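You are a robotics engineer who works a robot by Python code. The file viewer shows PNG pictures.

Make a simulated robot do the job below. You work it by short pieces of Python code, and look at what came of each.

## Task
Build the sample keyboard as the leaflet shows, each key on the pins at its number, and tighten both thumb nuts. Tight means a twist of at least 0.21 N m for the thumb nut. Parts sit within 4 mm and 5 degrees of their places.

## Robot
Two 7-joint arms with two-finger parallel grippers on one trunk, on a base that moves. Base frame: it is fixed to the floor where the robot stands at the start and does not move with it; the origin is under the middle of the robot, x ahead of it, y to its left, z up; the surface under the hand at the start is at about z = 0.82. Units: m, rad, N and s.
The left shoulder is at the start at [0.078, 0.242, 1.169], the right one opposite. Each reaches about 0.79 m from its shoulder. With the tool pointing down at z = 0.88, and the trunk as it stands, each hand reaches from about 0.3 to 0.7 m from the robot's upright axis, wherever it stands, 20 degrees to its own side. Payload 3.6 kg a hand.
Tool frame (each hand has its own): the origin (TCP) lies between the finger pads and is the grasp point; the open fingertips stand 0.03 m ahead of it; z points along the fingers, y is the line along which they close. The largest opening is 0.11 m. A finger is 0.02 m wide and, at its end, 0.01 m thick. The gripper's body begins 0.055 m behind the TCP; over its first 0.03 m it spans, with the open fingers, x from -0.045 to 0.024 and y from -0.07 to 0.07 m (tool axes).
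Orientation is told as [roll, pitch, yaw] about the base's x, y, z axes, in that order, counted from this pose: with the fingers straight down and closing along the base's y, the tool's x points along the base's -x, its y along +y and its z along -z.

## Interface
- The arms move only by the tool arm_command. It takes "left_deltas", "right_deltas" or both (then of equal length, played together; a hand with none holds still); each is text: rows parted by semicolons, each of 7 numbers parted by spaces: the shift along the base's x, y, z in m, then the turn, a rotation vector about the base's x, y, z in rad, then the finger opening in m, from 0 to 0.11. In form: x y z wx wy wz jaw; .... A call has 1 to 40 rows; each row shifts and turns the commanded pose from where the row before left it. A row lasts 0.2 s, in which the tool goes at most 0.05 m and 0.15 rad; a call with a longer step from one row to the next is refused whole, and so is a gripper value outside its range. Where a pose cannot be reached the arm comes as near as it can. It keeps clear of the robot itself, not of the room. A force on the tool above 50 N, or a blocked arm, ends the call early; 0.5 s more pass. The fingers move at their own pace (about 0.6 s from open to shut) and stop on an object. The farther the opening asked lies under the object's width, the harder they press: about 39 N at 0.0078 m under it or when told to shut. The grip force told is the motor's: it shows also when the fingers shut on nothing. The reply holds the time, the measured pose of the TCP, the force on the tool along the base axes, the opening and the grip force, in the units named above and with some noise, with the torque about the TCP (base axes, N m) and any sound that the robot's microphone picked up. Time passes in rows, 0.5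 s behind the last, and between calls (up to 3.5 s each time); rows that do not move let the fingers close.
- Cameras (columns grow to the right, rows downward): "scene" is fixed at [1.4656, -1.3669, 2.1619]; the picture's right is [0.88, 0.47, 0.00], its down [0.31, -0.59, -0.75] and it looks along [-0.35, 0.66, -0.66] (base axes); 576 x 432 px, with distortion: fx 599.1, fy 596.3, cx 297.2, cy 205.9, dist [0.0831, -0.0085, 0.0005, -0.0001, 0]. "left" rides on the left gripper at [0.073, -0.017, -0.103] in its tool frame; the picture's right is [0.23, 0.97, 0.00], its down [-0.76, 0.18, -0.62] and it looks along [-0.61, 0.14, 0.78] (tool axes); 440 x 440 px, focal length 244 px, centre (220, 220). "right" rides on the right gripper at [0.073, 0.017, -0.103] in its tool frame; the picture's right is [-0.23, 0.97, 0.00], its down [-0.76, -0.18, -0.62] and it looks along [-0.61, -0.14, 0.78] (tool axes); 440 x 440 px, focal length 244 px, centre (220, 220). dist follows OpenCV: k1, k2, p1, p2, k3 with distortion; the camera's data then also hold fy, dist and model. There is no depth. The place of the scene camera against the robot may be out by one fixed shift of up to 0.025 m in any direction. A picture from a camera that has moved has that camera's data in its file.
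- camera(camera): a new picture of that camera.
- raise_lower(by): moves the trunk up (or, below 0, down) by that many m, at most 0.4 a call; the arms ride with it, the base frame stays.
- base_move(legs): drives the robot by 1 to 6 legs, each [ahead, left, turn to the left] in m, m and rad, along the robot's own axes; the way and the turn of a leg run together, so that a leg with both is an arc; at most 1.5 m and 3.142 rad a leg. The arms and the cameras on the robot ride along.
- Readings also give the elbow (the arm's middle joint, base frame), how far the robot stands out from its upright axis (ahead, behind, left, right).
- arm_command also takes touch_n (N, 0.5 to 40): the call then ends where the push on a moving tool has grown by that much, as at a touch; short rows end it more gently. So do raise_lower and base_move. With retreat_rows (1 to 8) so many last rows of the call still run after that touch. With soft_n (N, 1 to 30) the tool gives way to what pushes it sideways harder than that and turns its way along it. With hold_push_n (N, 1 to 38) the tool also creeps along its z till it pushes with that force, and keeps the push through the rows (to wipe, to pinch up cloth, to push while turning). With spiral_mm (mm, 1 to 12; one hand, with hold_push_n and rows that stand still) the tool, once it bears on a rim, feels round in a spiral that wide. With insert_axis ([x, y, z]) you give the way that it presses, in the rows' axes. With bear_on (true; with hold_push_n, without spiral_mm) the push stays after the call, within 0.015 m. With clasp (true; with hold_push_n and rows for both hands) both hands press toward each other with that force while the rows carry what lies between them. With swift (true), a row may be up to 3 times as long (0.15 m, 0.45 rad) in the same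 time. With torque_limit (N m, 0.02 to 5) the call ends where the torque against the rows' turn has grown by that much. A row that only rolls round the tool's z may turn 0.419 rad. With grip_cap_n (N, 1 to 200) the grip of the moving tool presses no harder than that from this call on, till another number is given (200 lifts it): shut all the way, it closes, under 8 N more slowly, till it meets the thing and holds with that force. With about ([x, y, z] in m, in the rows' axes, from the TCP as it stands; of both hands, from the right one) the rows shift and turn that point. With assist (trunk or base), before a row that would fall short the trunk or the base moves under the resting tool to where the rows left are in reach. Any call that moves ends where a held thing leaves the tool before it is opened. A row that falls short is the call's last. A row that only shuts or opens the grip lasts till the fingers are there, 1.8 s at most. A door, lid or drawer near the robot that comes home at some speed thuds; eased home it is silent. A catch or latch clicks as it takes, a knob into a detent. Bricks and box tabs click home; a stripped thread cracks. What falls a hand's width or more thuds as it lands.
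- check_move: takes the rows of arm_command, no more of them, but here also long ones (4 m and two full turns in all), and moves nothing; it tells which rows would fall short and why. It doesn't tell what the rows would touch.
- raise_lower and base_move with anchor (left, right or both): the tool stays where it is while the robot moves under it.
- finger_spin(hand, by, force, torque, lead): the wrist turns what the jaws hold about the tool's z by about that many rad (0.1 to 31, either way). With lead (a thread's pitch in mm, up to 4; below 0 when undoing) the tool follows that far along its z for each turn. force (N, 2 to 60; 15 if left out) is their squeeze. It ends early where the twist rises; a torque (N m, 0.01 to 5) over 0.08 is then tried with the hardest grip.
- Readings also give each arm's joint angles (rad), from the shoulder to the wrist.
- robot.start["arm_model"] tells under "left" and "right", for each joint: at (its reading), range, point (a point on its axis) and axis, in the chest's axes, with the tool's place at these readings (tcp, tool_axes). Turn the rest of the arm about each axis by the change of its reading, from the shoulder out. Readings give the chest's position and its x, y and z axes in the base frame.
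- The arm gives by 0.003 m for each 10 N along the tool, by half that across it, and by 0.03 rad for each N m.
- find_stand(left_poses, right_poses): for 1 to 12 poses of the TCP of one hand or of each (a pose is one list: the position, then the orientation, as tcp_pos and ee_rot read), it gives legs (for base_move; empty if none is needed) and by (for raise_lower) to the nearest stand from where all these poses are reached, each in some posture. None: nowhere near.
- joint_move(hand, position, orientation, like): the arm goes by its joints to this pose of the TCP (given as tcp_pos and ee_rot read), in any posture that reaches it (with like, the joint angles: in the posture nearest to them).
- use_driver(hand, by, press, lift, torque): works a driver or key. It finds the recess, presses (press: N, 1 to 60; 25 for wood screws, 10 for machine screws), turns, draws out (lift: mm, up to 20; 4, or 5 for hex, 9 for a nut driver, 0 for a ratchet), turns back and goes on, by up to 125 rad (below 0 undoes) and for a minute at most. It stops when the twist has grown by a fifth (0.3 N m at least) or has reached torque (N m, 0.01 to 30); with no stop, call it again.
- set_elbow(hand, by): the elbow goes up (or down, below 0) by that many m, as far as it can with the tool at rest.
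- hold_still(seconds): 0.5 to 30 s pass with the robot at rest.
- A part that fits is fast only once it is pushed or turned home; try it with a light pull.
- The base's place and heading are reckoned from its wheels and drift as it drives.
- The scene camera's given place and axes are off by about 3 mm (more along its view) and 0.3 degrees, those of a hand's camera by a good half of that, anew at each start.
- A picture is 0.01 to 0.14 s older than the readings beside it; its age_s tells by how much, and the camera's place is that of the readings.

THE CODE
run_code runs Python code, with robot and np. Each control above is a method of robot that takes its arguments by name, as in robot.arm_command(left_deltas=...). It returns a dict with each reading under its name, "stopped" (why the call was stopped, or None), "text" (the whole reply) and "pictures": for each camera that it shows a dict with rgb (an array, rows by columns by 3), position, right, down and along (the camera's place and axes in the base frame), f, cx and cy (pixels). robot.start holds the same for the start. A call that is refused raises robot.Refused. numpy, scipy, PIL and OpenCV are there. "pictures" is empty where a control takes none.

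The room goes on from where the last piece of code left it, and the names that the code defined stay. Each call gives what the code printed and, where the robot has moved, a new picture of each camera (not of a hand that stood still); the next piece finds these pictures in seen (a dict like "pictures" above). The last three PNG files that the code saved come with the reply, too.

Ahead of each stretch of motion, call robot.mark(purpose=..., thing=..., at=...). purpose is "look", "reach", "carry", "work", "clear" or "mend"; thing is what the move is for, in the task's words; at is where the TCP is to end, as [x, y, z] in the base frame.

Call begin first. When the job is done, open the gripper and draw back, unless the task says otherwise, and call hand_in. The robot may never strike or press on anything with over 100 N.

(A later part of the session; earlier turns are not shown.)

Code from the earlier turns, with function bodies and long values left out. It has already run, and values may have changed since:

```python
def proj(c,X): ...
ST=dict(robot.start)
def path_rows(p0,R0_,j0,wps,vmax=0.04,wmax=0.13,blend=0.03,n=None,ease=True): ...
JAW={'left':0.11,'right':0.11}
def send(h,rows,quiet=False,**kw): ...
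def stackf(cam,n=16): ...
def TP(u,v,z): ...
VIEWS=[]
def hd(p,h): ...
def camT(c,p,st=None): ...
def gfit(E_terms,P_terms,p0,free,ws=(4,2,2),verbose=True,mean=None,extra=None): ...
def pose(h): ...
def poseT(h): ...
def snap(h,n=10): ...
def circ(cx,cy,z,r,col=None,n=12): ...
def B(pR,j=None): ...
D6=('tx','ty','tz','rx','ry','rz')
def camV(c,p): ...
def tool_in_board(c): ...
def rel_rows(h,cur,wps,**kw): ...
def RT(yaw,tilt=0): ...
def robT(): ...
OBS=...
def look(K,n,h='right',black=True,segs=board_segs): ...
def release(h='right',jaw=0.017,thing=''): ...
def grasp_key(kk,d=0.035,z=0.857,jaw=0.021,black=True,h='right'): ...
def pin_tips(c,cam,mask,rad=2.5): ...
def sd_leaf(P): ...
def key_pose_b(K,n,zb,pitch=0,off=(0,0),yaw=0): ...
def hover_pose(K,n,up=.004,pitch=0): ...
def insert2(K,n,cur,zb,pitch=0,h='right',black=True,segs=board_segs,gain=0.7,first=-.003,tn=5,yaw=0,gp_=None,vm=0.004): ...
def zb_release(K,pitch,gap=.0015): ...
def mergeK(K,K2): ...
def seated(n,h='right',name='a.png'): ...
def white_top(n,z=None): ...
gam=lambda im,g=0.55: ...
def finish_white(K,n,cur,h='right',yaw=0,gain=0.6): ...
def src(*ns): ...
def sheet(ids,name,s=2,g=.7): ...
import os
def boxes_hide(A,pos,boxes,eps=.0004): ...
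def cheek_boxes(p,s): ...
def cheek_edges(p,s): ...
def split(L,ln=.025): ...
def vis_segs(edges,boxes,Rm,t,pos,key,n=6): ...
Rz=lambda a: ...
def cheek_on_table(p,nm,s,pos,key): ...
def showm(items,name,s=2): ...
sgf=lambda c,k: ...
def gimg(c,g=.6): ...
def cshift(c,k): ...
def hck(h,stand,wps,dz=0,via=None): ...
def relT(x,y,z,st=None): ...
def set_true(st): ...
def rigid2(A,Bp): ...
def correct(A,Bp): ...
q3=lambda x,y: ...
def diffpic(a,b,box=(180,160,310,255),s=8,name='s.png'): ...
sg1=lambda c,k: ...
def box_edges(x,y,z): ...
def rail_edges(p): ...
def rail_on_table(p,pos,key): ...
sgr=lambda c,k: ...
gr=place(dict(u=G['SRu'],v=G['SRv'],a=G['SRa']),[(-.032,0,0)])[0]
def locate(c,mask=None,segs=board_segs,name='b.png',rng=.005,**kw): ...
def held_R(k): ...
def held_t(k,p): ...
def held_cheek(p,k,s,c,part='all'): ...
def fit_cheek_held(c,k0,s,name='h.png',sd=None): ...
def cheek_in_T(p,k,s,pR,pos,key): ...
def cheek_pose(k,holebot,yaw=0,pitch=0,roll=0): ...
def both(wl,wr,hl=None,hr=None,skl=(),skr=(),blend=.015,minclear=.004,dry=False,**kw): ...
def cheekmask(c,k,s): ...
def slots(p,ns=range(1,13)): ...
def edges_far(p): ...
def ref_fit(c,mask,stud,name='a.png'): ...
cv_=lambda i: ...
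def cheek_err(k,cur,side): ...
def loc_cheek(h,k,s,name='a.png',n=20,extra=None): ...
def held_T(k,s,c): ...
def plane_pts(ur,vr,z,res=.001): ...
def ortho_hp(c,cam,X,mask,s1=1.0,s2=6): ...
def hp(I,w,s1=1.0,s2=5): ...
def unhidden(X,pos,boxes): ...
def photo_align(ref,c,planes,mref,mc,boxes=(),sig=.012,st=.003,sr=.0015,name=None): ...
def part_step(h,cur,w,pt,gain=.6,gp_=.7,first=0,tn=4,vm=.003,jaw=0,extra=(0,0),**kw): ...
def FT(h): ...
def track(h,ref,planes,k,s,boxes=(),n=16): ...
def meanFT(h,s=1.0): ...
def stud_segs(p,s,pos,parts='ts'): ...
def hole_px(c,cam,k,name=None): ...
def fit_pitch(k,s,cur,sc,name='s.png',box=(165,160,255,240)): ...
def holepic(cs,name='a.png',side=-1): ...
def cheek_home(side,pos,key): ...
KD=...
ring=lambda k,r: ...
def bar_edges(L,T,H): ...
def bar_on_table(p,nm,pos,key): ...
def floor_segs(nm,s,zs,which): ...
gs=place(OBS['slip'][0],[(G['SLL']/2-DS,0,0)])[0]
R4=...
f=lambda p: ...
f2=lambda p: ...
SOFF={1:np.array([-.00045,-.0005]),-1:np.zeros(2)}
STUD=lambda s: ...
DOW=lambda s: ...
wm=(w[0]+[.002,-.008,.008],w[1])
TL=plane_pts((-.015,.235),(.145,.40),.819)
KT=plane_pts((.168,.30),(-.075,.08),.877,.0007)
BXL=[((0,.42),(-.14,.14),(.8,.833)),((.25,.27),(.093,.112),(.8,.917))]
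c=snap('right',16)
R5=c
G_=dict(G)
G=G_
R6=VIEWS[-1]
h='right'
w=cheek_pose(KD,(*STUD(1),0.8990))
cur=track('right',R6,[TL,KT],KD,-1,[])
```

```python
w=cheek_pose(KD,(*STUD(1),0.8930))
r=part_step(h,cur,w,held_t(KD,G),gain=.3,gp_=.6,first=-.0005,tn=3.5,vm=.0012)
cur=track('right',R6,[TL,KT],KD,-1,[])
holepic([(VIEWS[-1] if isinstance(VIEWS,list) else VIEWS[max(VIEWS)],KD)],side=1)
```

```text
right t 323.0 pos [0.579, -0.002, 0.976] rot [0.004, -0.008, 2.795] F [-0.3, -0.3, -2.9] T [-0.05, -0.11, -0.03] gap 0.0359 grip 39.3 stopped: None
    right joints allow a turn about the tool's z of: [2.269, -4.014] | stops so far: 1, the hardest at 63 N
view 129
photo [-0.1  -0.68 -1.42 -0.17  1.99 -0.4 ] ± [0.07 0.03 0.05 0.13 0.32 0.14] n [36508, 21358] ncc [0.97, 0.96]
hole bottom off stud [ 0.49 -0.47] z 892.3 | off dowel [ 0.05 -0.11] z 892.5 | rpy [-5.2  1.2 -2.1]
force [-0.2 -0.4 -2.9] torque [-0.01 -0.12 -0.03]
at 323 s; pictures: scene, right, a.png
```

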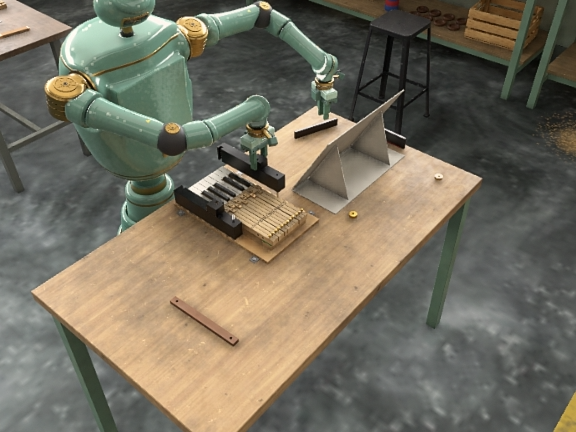

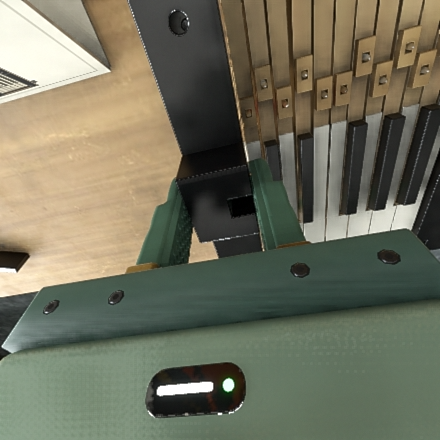

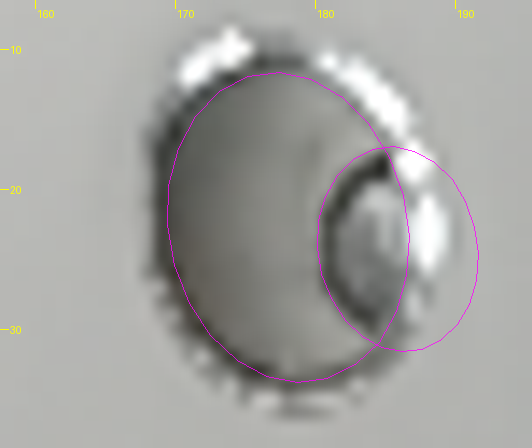

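```python
w=cheek_pose(KD,(*STUD(1),0.852))
print('TCP at home',cheek_pose(KD,(*STUD(1),0.831))[0])
r=part_step(h,cur,w,held_t(KD,G),gain=.3,gp_=.4,first=-.001,tn=4,vm=.004)
cur=track('right',R6,[TL,KT],KD,-1,[])
```

```text
TCP at home [0.18151999 0.10165    0.91377438]
right t 325.6 pos [0.578, -0.0013, 0.9367] rot [0.002, -0.005, 2.797] F [0.4, 0.8, -2.9] T [-0.01, -0.07, -0.01] gap 0.0359 grip 38.9 stopped: None
    right joints allow a turn about the tool's z of: [2.269, -4.014] | stops so far: 1, the hardest at 63 N
view 130
photo [ 0.69 -0.99 -1.42  0.58 -0.48 -1.09] ± [0.08 0.03 0.06 0.17 0.41 0.19] n [29405, 17281] ncc [0.97, 0.92]
hole bottom off stud [-0.31 -0.4 ] z 854.1 | off dowel [-0.76 -0.19] z 854.0 | rpy [-3.5 -0.7 -1.2]
force [ 0.1  0.9 -2.9] torque [ 0.01 -0.07 -0.01]
at 326 s; pictures: scene, right
```

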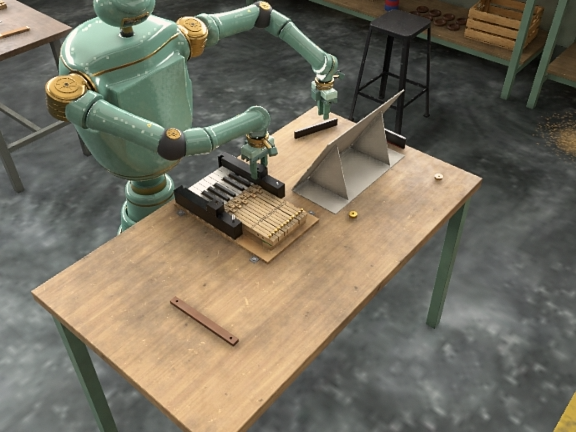

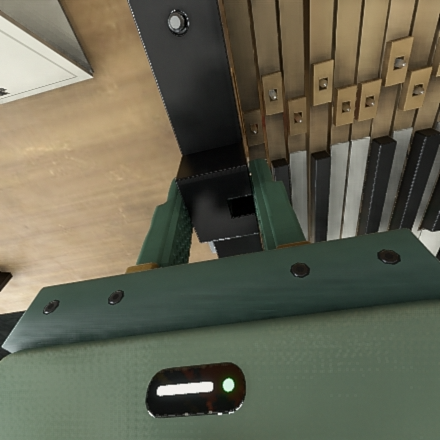

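```python
w=cheek_pose(KD,(*STUD(1),0.830))
r=part_step(h,cur,w,held_t(KD,G),gain=.2,gp_=.4,first=-.001,tn=5,vm=.003)
cur=track('right',R6,[TL,KT],KD,-1,[])
```

```text
right t 328.2 pos [0.5785, -0.0017, 0.9137] rot [0.006, -0.006, 2.796] F [-1.2, 0.4, -3.9] T [-0.04, 0.01, 0.01] gap 0.0359 grip 38.8 stopped: stopped in row 9 (right hand): the force on the tool changed by as much as was asked; the commanded pose now lies on the row's line, as far along as the tool got
    right joints allow a turn about the tool's z of: [2.269, -4.014] | stops so far: 1, the hardest at 63 N | stopped in row 9 (right hand): the force on the tool changed by as much as was asked; the commanded pose now lies on the row's line, as far along as the tool got
view 131
photo [ 1.66 -1.49 -0.46  1.71  0.2  -0.98] ± [0.09 0.03 0.07 0.21 0.55 0.23] n [23401, 14406] ncc [0.94, 0.87]
hole bottom off stud [ 0.62 -0.06] z 830.5 | off dowel [0.17 0.37] z 830.8 | rpy [-3.7  1.9 -2.5]
force [-1.3 -0.  -3.9] torque [-0.04 -0.    0.01]
at 328 s; pictures: scene, right
```

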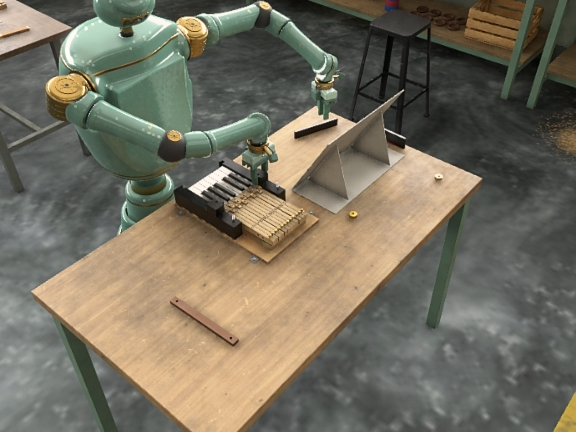

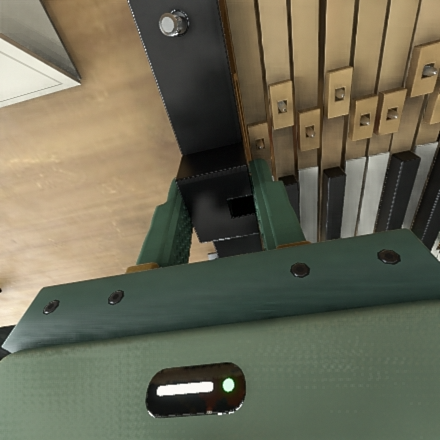

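```python
robot.mark(purpose='work',thing='left cheek',at=TP(*cheek_pose(KD,(*STUD(1),0.830))[0]).tolist())
r=send(h,[[0,0,-.001,0,0,0,0]]*6,touch_n=12)
cur=track('right',R6,[TL,KT],KD,-1,[])
```

```text
right t 329.9 pos [0.5783, -0.0016, 0.9134] rot [0.005, -0.004, 2.797] F [-2.2, -1.0, -0.6] T [-0.05, -0.12, -0.02] gap 0.0359 grip 38.6 stopped: stopped in row 6 (right hand): the force on the tool changed by as much as was asked; the commanded pose now lies on the row's line, as far along as the tool got
    right joints allow a turn about the tool's z of: [2.269, -4.014] | stops so far: 1, the hardest at 63 N | stopped in row 6 (right hand): the force on the tool changed by as much as was asked; the commanded pose now lies on the row's line, as far along as the tool got
view 132
photo [ 0.24 -0.49 -0.72  2.57  1.36 -0.53] ± [0.09 0.03 0.06 0.2  0.52 0.23] n [22878, 14782] ncc [0.94, 0.87]
hole bottom off stud [ 0.68 -0.04] z 830.2 | off dowel [0.23 0.4 ] z 830.0 | rpy [-4.6 -1.1 -2.5]
force [-1.7 -1.7 -0.6] torque [-0.01 -0.13 -0.02]
at 330 s; pictures: scene
```

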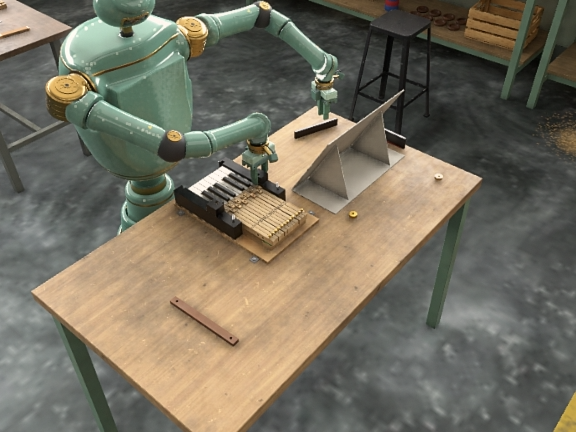

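```python
release('right',jaw=.041,thing='left cheek')
c=snap('right',16); c['mask2']=cheekmask(c,KD,-1)
for j,a in enumerate(D6): G['V%d'%c['id']+a]=G['V%d'%132+a]
cam=camV(c,G)
sc=stackf('scene',12); sc['stand']=0; cs=camT(sc,G) if False else None
print(OBS.keys()); print(OBS['CR'],OBS['CRb'])
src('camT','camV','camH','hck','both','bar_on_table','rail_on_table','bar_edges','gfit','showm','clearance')
```

```text
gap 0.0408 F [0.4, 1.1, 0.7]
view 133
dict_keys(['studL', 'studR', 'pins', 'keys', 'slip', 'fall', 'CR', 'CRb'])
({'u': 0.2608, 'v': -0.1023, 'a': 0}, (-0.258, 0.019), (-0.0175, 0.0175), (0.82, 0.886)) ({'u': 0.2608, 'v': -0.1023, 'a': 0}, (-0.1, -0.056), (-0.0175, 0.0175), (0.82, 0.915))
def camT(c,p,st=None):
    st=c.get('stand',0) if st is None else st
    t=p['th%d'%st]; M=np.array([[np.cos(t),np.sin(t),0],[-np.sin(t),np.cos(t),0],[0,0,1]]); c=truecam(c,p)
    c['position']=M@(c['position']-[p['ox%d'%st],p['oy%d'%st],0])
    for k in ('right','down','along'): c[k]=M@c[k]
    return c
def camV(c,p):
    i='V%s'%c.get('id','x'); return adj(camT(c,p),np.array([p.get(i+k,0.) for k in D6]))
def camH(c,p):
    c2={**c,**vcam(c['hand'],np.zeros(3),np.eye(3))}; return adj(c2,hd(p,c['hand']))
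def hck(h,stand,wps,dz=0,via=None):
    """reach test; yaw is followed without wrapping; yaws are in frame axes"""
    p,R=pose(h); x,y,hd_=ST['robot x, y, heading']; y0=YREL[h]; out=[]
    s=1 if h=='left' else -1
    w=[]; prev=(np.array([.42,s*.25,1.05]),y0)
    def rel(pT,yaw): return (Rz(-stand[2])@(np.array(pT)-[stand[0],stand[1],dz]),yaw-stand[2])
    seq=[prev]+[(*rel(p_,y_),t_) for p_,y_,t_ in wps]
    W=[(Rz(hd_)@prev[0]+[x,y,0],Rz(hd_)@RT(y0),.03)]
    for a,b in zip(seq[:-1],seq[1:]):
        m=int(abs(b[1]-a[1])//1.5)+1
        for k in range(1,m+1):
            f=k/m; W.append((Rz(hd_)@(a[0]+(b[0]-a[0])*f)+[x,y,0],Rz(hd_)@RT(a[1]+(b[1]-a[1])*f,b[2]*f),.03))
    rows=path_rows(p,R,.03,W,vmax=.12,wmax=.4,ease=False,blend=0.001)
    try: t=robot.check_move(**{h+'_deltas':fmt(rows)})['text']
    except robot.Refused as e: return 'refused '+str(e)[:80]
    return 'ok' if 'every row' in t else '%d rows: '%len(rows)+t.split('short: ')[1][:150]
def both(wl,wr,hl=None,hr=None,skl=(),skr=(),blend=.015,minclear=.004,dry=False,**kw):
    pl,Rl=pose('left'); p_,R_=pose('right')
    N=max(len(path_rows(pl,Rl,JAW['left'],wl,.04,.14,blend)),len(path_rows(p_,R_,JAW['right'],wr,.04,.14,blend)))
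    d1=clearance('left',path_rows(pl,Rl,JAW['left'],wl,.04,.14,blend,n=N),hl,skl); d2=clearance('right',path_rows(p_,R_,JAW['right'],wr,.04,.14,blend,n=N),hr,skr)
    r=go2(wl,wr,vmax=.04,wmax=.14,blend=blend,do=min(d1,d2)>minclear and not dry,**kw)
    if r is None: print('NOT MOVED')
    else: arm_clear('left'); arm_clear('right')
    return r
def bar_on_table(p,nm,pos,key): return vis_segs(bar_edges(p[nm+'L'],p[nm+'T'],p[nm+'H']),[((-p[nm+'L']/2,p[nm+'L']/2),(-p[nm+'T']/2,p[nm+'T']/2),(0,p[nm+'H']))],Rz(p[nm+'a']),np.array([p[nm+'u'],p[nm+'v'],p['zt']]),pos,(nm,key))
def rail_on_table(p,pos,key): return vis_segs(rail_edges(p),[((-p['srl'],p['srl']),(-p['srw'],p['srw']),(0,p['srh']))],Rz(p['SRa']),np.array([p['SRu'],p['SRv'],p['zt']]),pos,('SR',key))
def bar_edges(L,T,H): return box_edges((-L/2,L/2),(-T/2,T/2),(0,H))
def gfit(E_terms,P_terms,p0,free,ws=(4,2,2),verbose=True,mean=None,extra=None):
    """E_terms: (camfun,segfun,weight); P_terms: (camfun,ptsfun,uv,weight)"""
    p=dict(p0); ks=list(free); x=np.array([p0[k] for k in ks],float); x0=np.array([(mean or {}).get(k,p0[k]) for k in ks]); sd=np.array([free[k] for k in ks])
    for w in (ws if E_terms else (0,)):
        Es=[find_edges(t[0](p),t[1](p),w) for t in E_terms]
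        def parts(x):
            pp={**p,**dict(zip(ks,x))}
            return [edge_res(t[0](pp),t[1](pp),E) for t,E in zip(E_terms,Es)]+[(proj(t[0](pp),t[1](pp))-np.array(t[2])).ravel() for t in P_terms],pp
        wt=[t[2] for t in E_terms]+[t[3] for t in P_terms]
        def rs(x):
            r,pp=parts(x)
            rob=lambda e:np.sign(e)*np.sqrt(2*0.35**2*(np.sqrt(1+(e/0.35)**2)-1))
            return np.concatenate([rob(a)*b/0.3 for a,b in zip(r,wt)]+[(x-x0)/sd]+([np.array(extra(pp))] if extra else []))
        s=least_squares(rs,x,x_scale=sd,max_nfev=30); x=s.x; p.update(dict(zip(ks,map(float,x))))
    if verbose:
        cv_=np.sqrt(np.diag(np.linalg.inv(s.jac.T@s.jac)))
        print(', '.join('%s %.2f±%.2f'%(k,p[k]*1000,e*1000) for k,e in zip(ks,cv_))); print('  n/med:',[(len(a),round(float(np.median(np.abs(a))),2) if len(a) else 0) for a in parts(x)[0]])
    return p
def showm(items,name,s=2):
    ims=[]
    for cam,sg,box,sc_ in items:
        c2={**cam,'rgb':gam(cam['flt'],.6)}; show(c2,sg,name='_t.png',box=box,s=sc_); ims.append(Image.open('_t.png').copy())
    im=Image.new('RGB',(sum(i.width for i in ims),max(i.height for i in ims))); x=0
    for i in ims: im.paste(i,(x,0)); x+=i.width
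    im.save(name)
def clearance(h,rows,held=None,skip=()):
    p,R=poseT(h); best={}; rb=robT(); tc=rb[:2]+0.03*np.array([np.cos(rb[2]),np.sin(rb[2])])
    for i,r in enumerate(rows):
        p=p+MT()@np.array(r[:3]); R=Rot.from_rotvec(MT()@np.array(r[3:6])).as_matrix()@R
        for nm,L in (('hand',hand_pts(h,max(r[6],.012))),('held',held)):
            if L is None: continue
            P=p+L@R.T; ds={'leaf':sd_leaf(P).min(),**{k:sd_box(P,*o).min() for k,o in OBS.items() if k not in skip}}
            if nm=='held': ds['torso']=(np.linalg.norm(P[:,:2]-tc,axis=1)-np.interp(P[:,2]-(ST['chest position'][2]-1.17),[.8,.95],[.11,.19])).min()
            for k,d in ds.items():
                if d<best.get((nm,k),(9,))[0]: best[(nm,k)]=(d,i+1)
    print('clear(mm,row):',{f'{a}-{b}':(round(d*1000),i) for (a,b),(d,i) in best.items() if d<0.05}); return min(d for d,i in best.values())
at 330 s; pictures: scene, right
```

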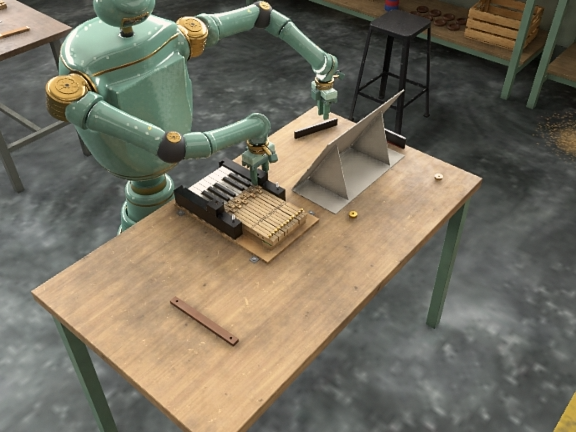

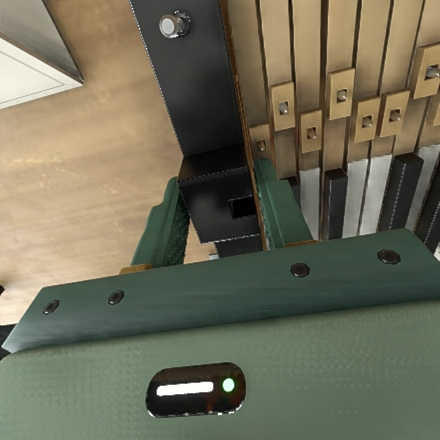

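```python
OBS['CL']=({'u':0.2608,'v':0.1023,'a':0},(-0.258,0.019),(-0.0175,0.0175),(0.82,0.886))
OBS['CLb']=({'u':0.2608,'v':0.1023,'a':0},(-0.1,-0.056),(-0.0175,0.0175),(0.82,0.915))
cs=camT(sc,G)
cl=snap('left',24); caml=camV(cl,G)
showm([(cs,cheek_home(1,cs['position'],'sc')+cheek_home(-1,cs['position'],'sc'),(165,145,330,270),6)],'a.png')
showm([(caml,bar_on_table(G,'SL',caml['position'],'l%d'%cl['id']),(0,0,440,440),2)],'b.png'); os.remove('_t.png')
print(poseT('left')); print({k:v for k,v in G.items() if k.startswith('SL') or k.startswith('SR') or k.startswith('sr')}); print(gs,gr); print(type(VIEWS)); print(ST['robot x, y, heading'],robT())
```

```text
view 134
(array([0.0997942 , 0.5486024 , 0.90964967]), array([[ 0.34813023,  0.93740585,  0.00869638],
       [ 0.93743799, -0.34815099,  0.00095114],
       [ 0.00391926,  0.00782119, -0.99996173]]))
{'srx': -0.000907563126322617, 'sry': 0.0014779341287525934, 'srz': -0.002594157592631794, 'SRu': 0.4263316691005782, 'SRv': -0.39571538660248434, 'SRa': 0.03276690927297812, 'srl': 0.117, 'srw': 0.0102, 'srh': 0.012, 'srr': 0.0035, 'SLu': 0.08885260931062385, 'SLv': 0.5207548715870314, 'SLa': 1.2154040164912872, 'SLL': 0.19122809408667812, 'SLT': 0.0088, 'SLH': 0.031761925920848276}
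[0.09846114 0.54664332 0.        ] [ 0.39434885 -0.39676374  0.        ]
<class 'list'>
[0.1433, -0.0261, -0.29] [-0.22013423 -0.0676279   0.05584492]
at 330 s; pictures: a.png, b.png
```

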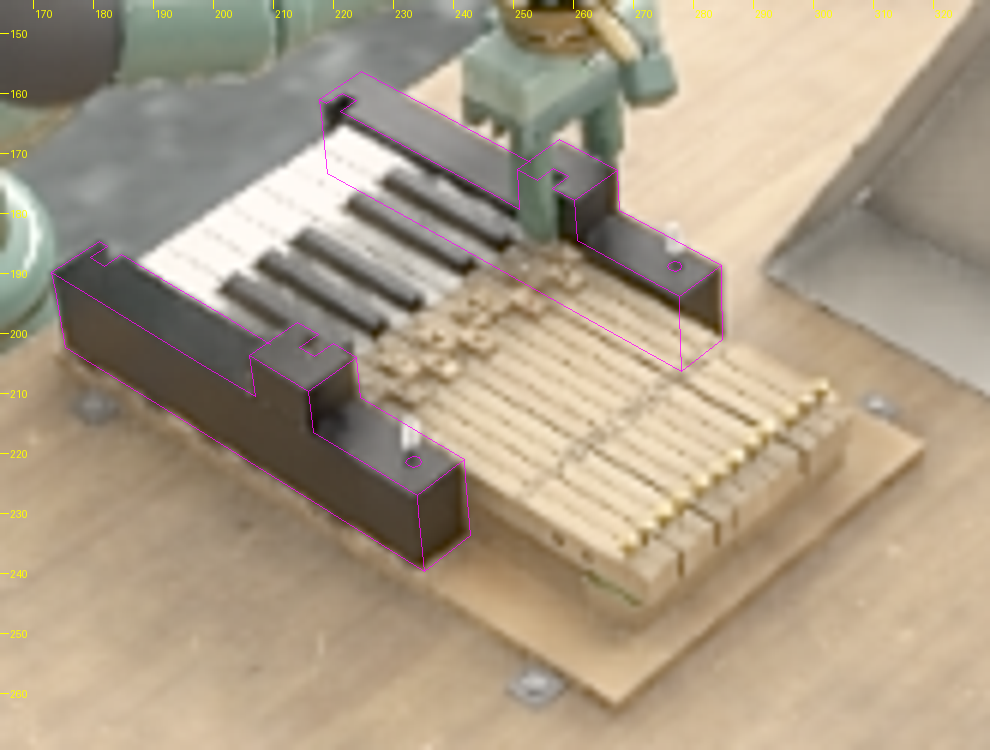

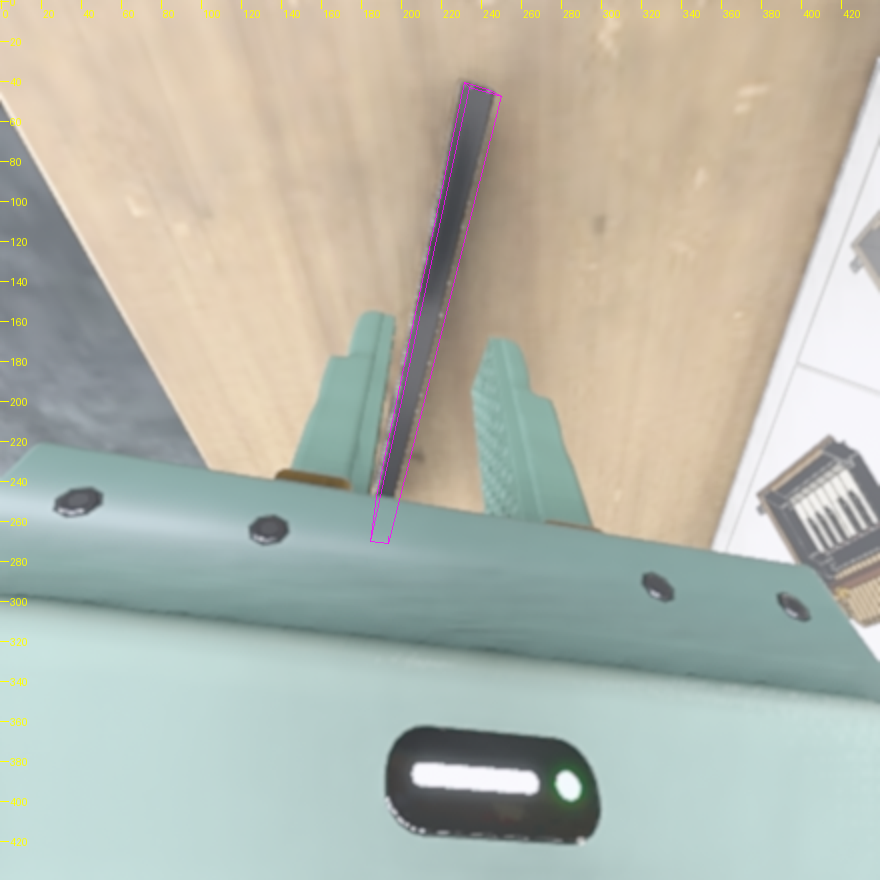

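```python
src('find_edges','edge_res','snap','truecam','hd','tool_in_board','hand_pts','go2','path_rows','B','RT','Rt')
showm([(caml,[],(200,30,270,100),8),(caml,[],(175,180,245,250),8)],'a.png')
print(proj(cs,np.array([[G['SLu'],G['SLv'],.835]])))
showm([(cs,[],(285,110,350,150),14)],'b.png')
showm([(cs,bar_on_table(G,'SL',cs['position'],'sc'),(285,110,350,150),14)],'c.png'); os.remove('_t.png')
```

```text
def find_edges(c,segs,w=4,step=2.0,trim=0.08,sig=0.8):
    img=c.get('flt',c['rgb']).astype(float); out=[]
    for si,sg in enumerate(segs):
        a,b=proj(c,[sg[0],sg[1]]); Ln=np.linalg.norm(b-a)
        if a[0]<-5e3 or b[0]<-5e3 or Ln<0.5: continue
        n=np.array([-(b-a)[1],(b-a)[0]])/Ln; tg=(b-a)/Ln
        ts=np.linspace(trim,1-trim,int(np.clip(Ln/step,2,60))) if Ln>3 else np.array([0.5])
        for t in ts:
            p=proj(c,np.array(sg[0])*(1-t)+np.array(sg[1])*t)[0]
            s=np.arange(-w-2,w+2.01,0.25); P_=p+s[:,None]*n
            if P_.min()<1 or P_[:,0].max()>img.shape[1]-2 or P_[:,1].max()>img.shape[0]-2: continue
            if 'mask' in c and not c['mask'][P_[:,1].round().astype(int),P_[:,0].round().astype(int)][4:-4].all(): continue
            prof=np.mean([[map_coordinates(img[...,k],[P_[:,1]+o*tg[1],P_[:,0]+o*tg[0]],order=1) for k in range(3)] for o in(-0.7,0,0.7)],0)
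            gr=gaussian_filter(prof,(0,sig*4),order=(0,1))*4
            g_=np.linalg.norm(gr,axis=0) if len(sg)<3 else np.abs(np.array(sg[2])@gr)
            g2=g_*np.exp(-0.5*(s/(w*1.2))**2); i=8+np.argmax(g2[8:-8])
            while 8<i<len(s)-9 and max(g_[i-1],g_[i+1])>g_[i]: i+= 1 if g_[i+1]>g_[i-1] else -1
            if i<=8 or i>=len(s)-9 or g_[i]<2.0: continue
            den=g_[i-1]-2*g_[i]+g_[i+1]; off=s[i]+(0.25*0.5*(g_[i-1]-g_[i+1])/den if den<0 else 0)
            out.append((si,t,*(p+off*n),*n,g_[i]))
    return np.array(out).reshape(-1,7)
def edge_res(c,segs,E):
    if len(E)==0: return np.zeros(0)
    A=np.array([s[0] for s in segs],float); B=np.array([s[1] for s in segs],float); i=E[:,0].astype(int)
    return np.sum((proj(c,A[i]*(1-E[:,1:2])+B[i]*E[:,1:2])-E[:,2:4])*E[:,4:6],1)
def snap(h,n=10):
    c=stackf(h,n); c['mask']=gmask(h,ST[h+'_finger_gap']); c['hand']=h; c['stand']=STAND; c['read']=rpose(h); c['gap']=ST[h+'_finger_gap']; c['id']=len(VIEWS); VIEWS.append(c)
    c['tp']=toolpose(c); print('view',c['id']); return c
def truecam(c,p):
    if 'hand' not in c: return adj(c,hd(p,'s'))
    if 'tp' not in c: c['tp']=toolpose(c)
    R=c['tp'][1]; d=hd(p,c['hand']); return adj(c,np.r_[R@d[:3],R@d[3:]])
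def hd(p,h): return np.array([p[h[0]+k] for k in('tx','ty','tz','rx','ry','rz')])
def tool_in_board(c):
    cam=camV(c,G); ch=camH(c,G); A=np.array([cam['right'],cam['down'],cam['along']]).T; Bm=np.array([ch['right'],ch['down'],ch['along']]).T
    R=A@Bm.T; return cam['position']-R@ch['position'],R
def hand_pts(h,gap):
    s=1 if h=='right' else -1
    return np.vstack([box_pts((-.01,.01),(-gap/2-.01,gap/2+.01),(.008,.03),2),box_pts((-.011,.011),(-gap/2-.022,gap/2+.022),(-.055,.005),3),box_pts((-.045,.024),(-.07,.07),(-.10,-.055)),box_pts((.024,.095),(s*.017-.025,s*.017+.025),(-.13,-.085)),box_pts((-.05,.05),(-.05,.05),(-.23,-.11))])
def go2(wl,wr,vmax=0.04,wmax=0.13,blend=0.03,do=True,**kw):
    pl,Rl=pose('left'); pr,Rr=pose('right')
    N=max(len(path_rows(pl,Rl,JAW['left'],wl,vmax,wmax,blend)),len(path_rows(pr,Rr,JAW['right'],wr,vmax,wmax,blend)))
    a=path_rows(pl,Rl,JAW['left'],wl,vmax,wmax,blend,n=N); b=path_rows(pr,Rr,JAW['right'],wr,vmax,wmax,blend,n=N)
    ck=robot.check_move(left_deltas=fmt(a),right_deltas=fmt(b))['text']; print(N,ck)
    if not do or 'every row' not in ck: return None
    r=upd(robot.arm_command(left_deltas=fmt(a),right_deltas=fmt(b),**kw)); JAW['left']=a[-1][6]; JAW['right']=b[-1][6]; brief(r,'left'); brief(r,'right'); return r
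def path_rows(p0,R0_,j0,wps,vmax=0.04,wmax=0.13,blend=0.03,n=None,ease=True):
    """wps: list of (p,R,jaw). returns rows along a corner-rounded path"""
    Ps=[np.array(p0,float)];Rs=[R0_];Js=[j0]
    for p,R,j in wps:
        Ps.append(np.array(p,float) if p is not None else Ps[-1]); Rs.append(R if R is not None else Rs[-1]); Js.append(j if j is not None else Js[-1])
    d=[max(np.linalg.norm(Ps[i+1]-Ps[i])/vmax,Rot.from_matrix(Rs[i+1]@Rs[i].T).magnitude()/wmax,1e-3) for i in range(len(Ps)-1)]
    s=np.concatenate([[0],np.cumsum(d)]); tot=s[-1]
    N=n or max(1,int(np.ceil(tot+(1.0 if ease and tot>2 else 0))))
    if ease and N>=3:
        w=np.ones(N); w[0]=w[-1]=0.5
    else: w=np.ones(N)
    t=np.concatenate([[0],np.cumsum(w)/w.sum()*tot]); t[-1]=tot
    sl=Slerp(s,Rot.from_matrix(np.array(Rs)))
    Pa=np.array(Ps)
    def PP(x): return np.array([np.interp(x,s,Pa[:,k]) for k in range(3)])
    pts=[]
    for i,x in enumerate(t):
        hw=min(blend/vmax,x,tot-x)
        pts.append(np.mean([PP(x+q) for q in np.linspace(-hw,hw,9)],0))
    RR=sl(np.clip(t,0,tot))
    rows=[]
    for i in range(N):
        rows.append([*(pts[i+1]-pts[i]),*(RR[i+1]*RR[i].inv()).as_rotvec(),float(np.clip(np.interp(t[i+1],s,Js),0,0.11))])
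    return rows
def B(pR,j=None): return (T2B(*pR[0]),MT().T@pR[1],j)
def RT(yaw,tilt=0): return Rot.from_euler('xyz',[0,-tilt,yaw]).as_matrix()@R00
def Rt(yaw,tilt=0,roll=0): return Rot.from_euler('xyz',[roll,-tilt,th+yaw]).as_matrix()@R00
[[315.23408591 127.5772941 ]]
at 330 s; pictures: a.png, b.png, c.png
```

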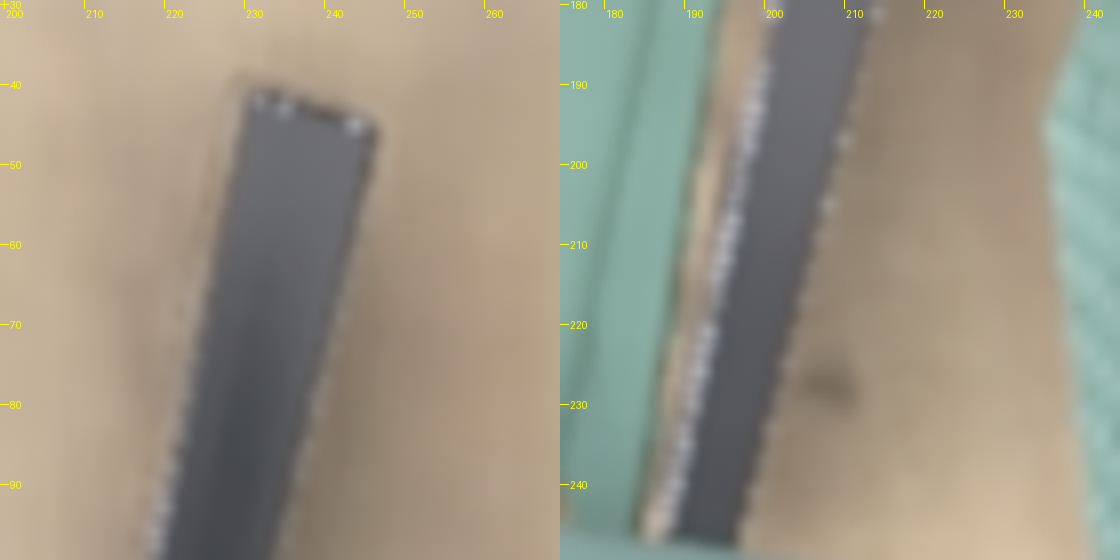

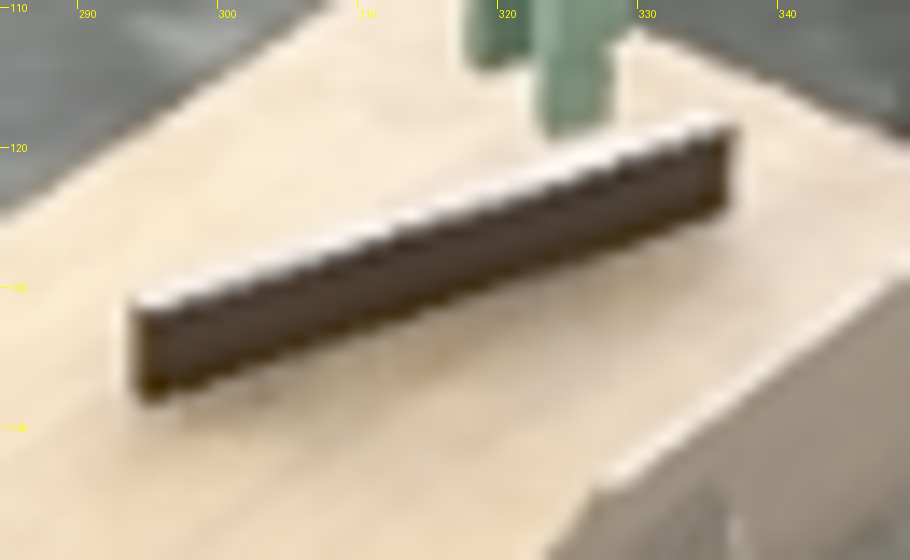

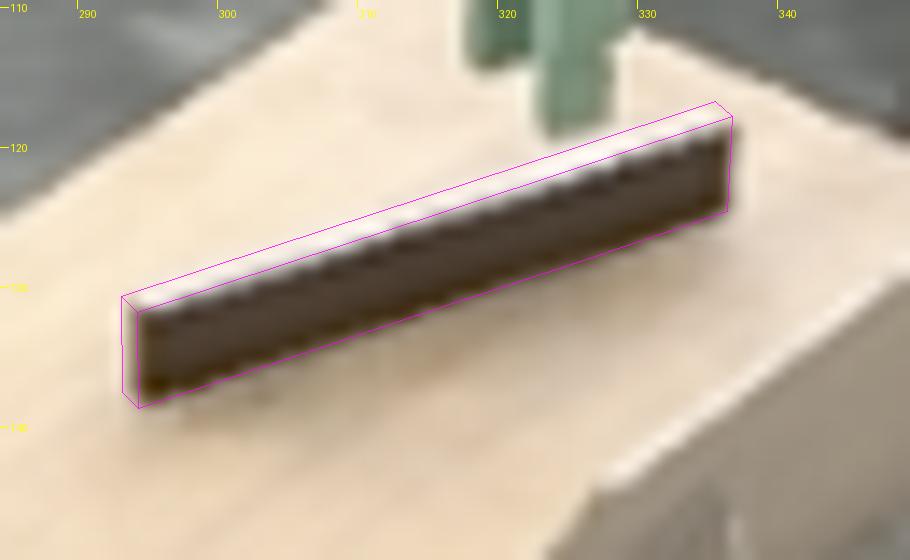

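```python
def sl_sil(p,nm='SL'):
    R=Rz(p[nm+'a']); o=np.array([p[nm+'u'],p[nm+'v'],p['zt']]); L,T,H=p[nm+'L']/2,p[nm+'T']/2,p[nm+'H']
    f=lambda x,y,z:o+R@[x,y,z]
    return [(f(-.06,-T,H),f(L,-T,H)),(f(-.06,T,H),f(L,T,H)),(f(L,-T,H),f(L,T,H))]
p0={**G,'SLH':.031,'SLT':.009,'SLu':G['SLu']-.0015}
cm={k:v for k,v in cl.items()}
p1=gfit([(lambda p:camV(cl,p),sl_sil,1)],[],p0,{'SLu':.004,'SLv':.004,'SLa':.02,'SLT':.002},ws=(4,2,1.5))
showm([(camV(cl,p1),bar_on_table(p1,'SL',caml['position'],'l%db'%cl['id']),(200,30,270,100),8),(camV(cl,p1),bar_on_table(p1,'SL',caml['position'],'l%db'%cl['id']),(175,180,245,250),8)],'a.png'); os.remove('_t.png')
print(caml['position'], hd(G,'left'), hd(G,'right'))
```

```text
SLu 87.33±0.04, SLv 522.56±0.05, SLa 1212.55±0.76, SLT 8.82±0.06
  n/med: [(94, 0.2)]
[0.10917018 0.62015933 1.01286982] [-0.00175121  0.00128378  0.0011334  -0.00348594  0.00151478 -0.00228171] [ 0.00197863 -0.00027117  0.00023387 -0.00216941 -0.00269312  0.00207889]
at 330 s; pictures: a.png
```

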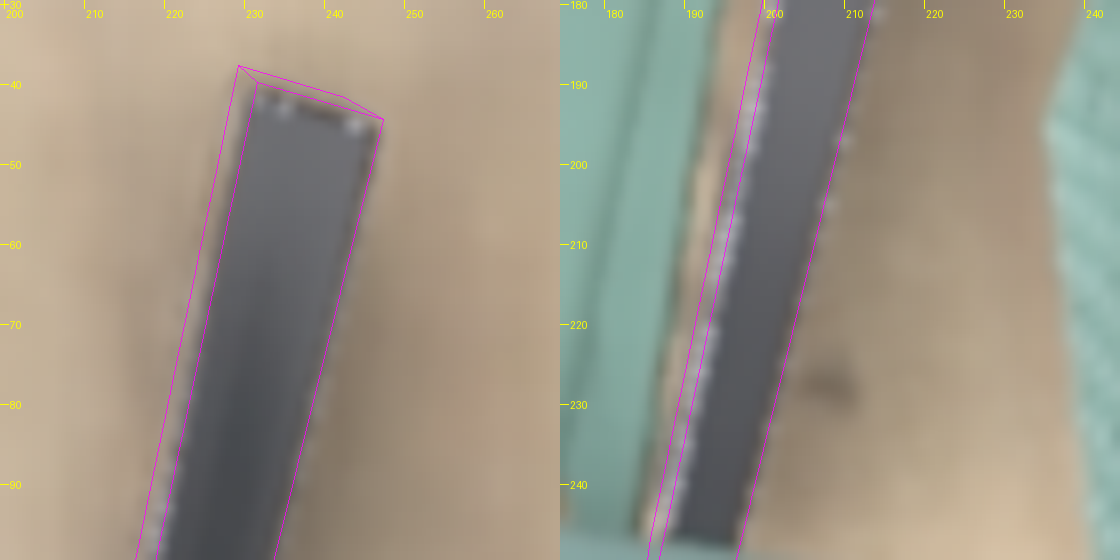

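```python
for k in('SLu','SLv','SLa','SLT'): G[k]=p1[k]
G['SLH']=.031; G['SLv']-=.0006; G['SLu']-=.0002
gs=np.array([G['SLu'],G['SLv'],0])+Rz(G['SLa'])@[G['SLL']/2-.068,0,0]
wl=[B(((gs[0],gs[1],.8735),RT(G['SLa']-np.pi)),.026)]
pr,Rr=poseT('right')
def rail_tool(tip,yaw,tilt=.4): R=RT(yaw,tilt); return (np.array(tip)-.03*R[:,2],R)
hv=rail_tool((gr[0],gr[1],.8247+.04),G['SRa'],.4)
wr=[B((pr+[0,0,.05],Rr),.041),B((np.array([.24,-.06,.975]),RT(-2.1,.1)),.041),B((np.array([.32,-.26,.955]),RT(-1.0,.25)),.041),B(hv,.041)]
print(hv[0])
both(wl,wr,skl=('slip',),skr=(),dry=True)
```

```text
[ 0.38267257 -0.39714647  0.89233183]
clear(mm,row): {}
clear(mm,row): {'hand-studR': (31, 10), 'hand-pins': (16, 1), 'hand-keys': (14, 1), 'hand-CRb': (32, 11), 'hand-CL': (20, 1), 'hand-CLb': (11, 1)}
26 every row is in reach
NOT MOVED
at 330 s; pictures: scene
```

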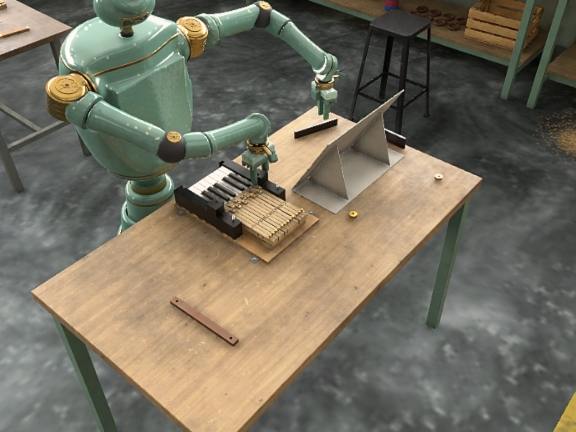

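```python
wr[0]=B((pr+[0,0,.068],Rr),.041); wr[1]=B((np.array([.24,-.06,.985]),RT(-2.1,.1)),.041)
p_,R_=pose('right'); print(np.array(path_rows(p_,R_,JAW['right'],wr,.04,.14,.015))[:3].round(4))
robot.mark(purpose='reach',thing='key slip and stop rail',at=TP(*hv[0]).tolist())
r=both(wl,wr,skl=('slip',),skr=())
cl2=snap('left',24); cr=snap('right',16)
a=camV(cl2,G); b=camV(cr,G)
showm([(a,bar_on_table(G,'SL',a['position'],'l%d'%cl2['id']),(120,0,320,280),3),(b,rail_on_table(G,b['position'],'r%d'%cr['id']),(120,0,320,280),3)],'a.png'); os.remove('_t.png')
print(poseT('left')[0],poseT('right')[0])
```

```text
[[ 0.      0.      0.0196  0.      0.      0.      0.041 ]
 [-0.     -0.0005  0.0384 -0.      0.      0.      0.041 ]
 [-0.     -0.017   0.0103 -0.0025  0.01    0.1054  0.041 ]]
clear(mm,row): {}
clear(mm,row): {'hand-studR': (39, 12), 'hand-pins': (16, 1), 'hand-keys': (14, 1), 'hand-CRb': (39, 11), 'hand-CL': (20, 1), 'hand-CLb': (11, 1)}
26 every row is in reach
left t 336.1 pos [0.652, 0.4452, 0.8752] rot [0.003, -0.005, -2.273] F [1.2, -0.5, -0.3] T [-0.03, 0.0, -0.02] gap 0.0267 grip 0.1 stopped: None
    left joints allow a turn about the tool's z of: [1.222, -4.712] | right joints allow a turn about the tool's z of: [6.283, -0.349] | stops so far: 1, the hardest at 63 N
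right t 336.1 pos [0.5967, -0.5424, 0.8926] rot [0.005, -0.398, -0.308] F [0.6, 0.0, 0.0] T [-0.01, -0.03, 0.02] gap 0.0408 grip 0.1 stopped: None
    left joints allow a turn about the tool's z of: [1.222, -4.712] | right joints allow a turn about the tool's z of: [6.283, -0.349] | stops so far: 1, the hardest at 63 N
elbow [-0.14  0.49  1.22] arm axis to leaflet 0.25 q [1.19, 1.449, -1.67, 1.393, 1.946, -1.173, -1.735]
elbow [ 0.08 -0.51  1.22] arm axis to leaflet 0.592 q [1.59, 0.845, -2.089, 1.349, -1.991, 0.778, -2.627]
view 135
view 136
[0.09802991 0.54923724 0.87488582] [ 0.38179662 -0.40002002  0.89368143]
at 336 s; pictures: scene, right, left, a.png
```

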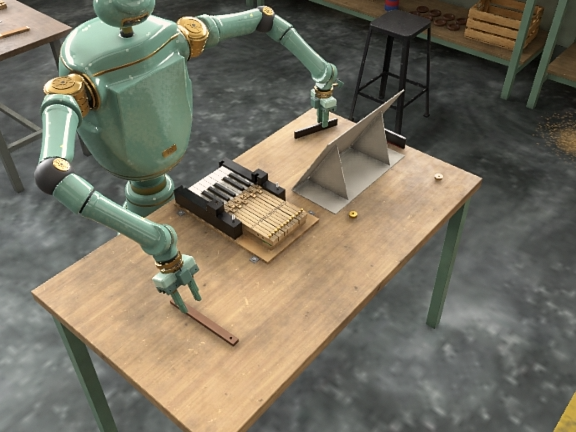

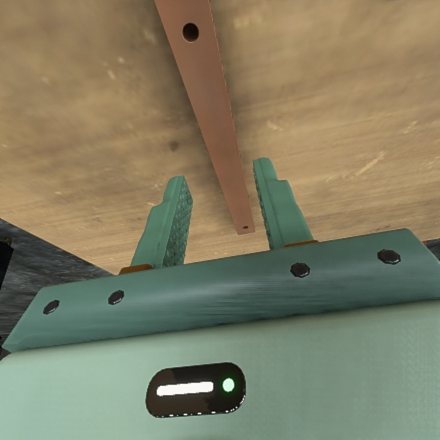

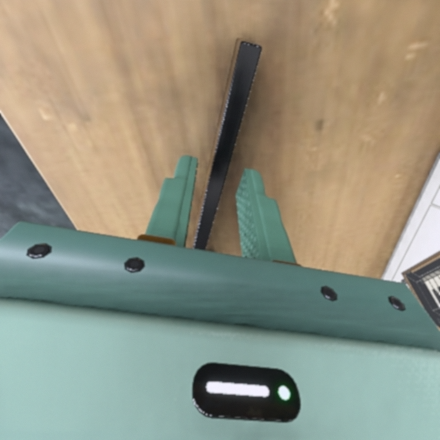

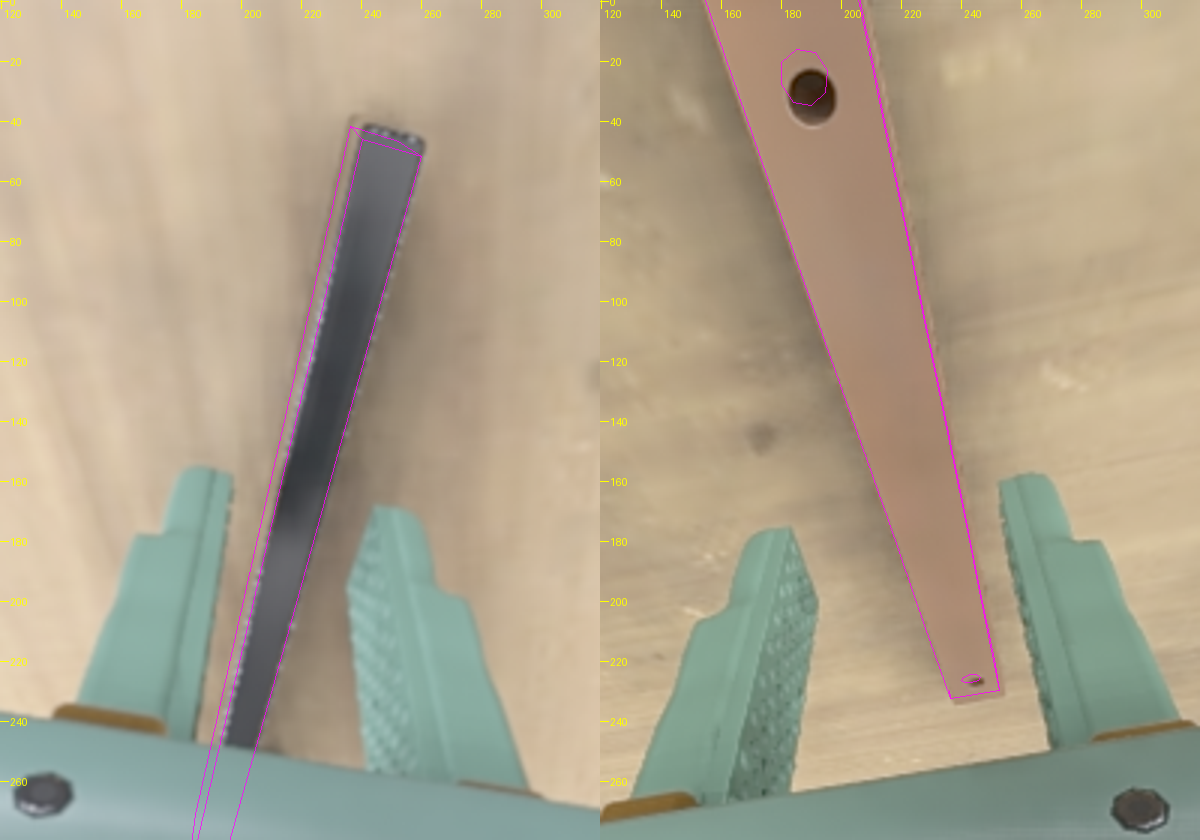

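```python
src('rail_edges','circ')
print(gs, poseT('left')[0])
def rail_top(p):
    R=Rz(p['SRa']); o=np.array([p['SRu'],p['SRv'],p['zt']+p['srh']]); f=lambda x,y:o+R@[x,y,0]; l,w=p['srl'],p['srw']
    sg=[(f(-.11,-w),f(l,-w)),(f(-.11,w),f(l,w)),(f(l,-w),f(l,w))]
    for s in(-1,1): sg+=[(o+R@a,o+R@b) for a,b in circ(s*p['srd'],0,0,p['srr'],n=16)]
    return sg
G['srd']=.1023
p0={**G,'SRu':G['SRu']+.0022,'SRv':G['SRv']-.001}
p2=gfit([(lambda p:camV(cr,p),rail_top,1)],[],p0,{'SRu':.004,'SRv':.004,'SRa':.02,'srw':.001,'srr':.0005,'srd':.001,'srl':.002},ws=(3,2,1.5))
b=camV(cr,p2)
showm([(b,rail_top(p2),(160,10,220,55),10),(b,rail_top(p2),(225,210,265,245),13)],'a.png'); os.remove('_t.png')
```

```text
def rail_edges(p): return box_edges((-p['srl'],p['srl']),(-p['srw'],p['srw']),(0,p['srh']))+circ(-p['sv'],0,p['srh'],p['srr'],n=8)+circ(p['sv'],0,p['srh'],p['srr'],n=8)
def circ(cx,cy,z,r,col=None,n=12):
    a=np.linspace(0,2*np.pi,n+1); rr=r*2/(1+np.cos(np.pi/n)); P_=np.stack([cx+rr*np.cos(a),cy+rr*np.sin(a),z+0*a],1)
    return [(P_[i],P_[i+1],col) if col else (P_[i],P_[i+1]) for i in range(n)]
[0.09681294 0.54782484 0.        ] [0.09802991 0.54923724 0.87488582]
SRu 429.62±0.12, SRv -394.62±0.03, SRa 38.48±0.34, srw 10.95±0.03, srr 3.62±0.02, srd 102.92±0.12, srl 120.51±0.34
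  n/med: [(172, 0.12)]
at 336 s; pictures: a.png
```

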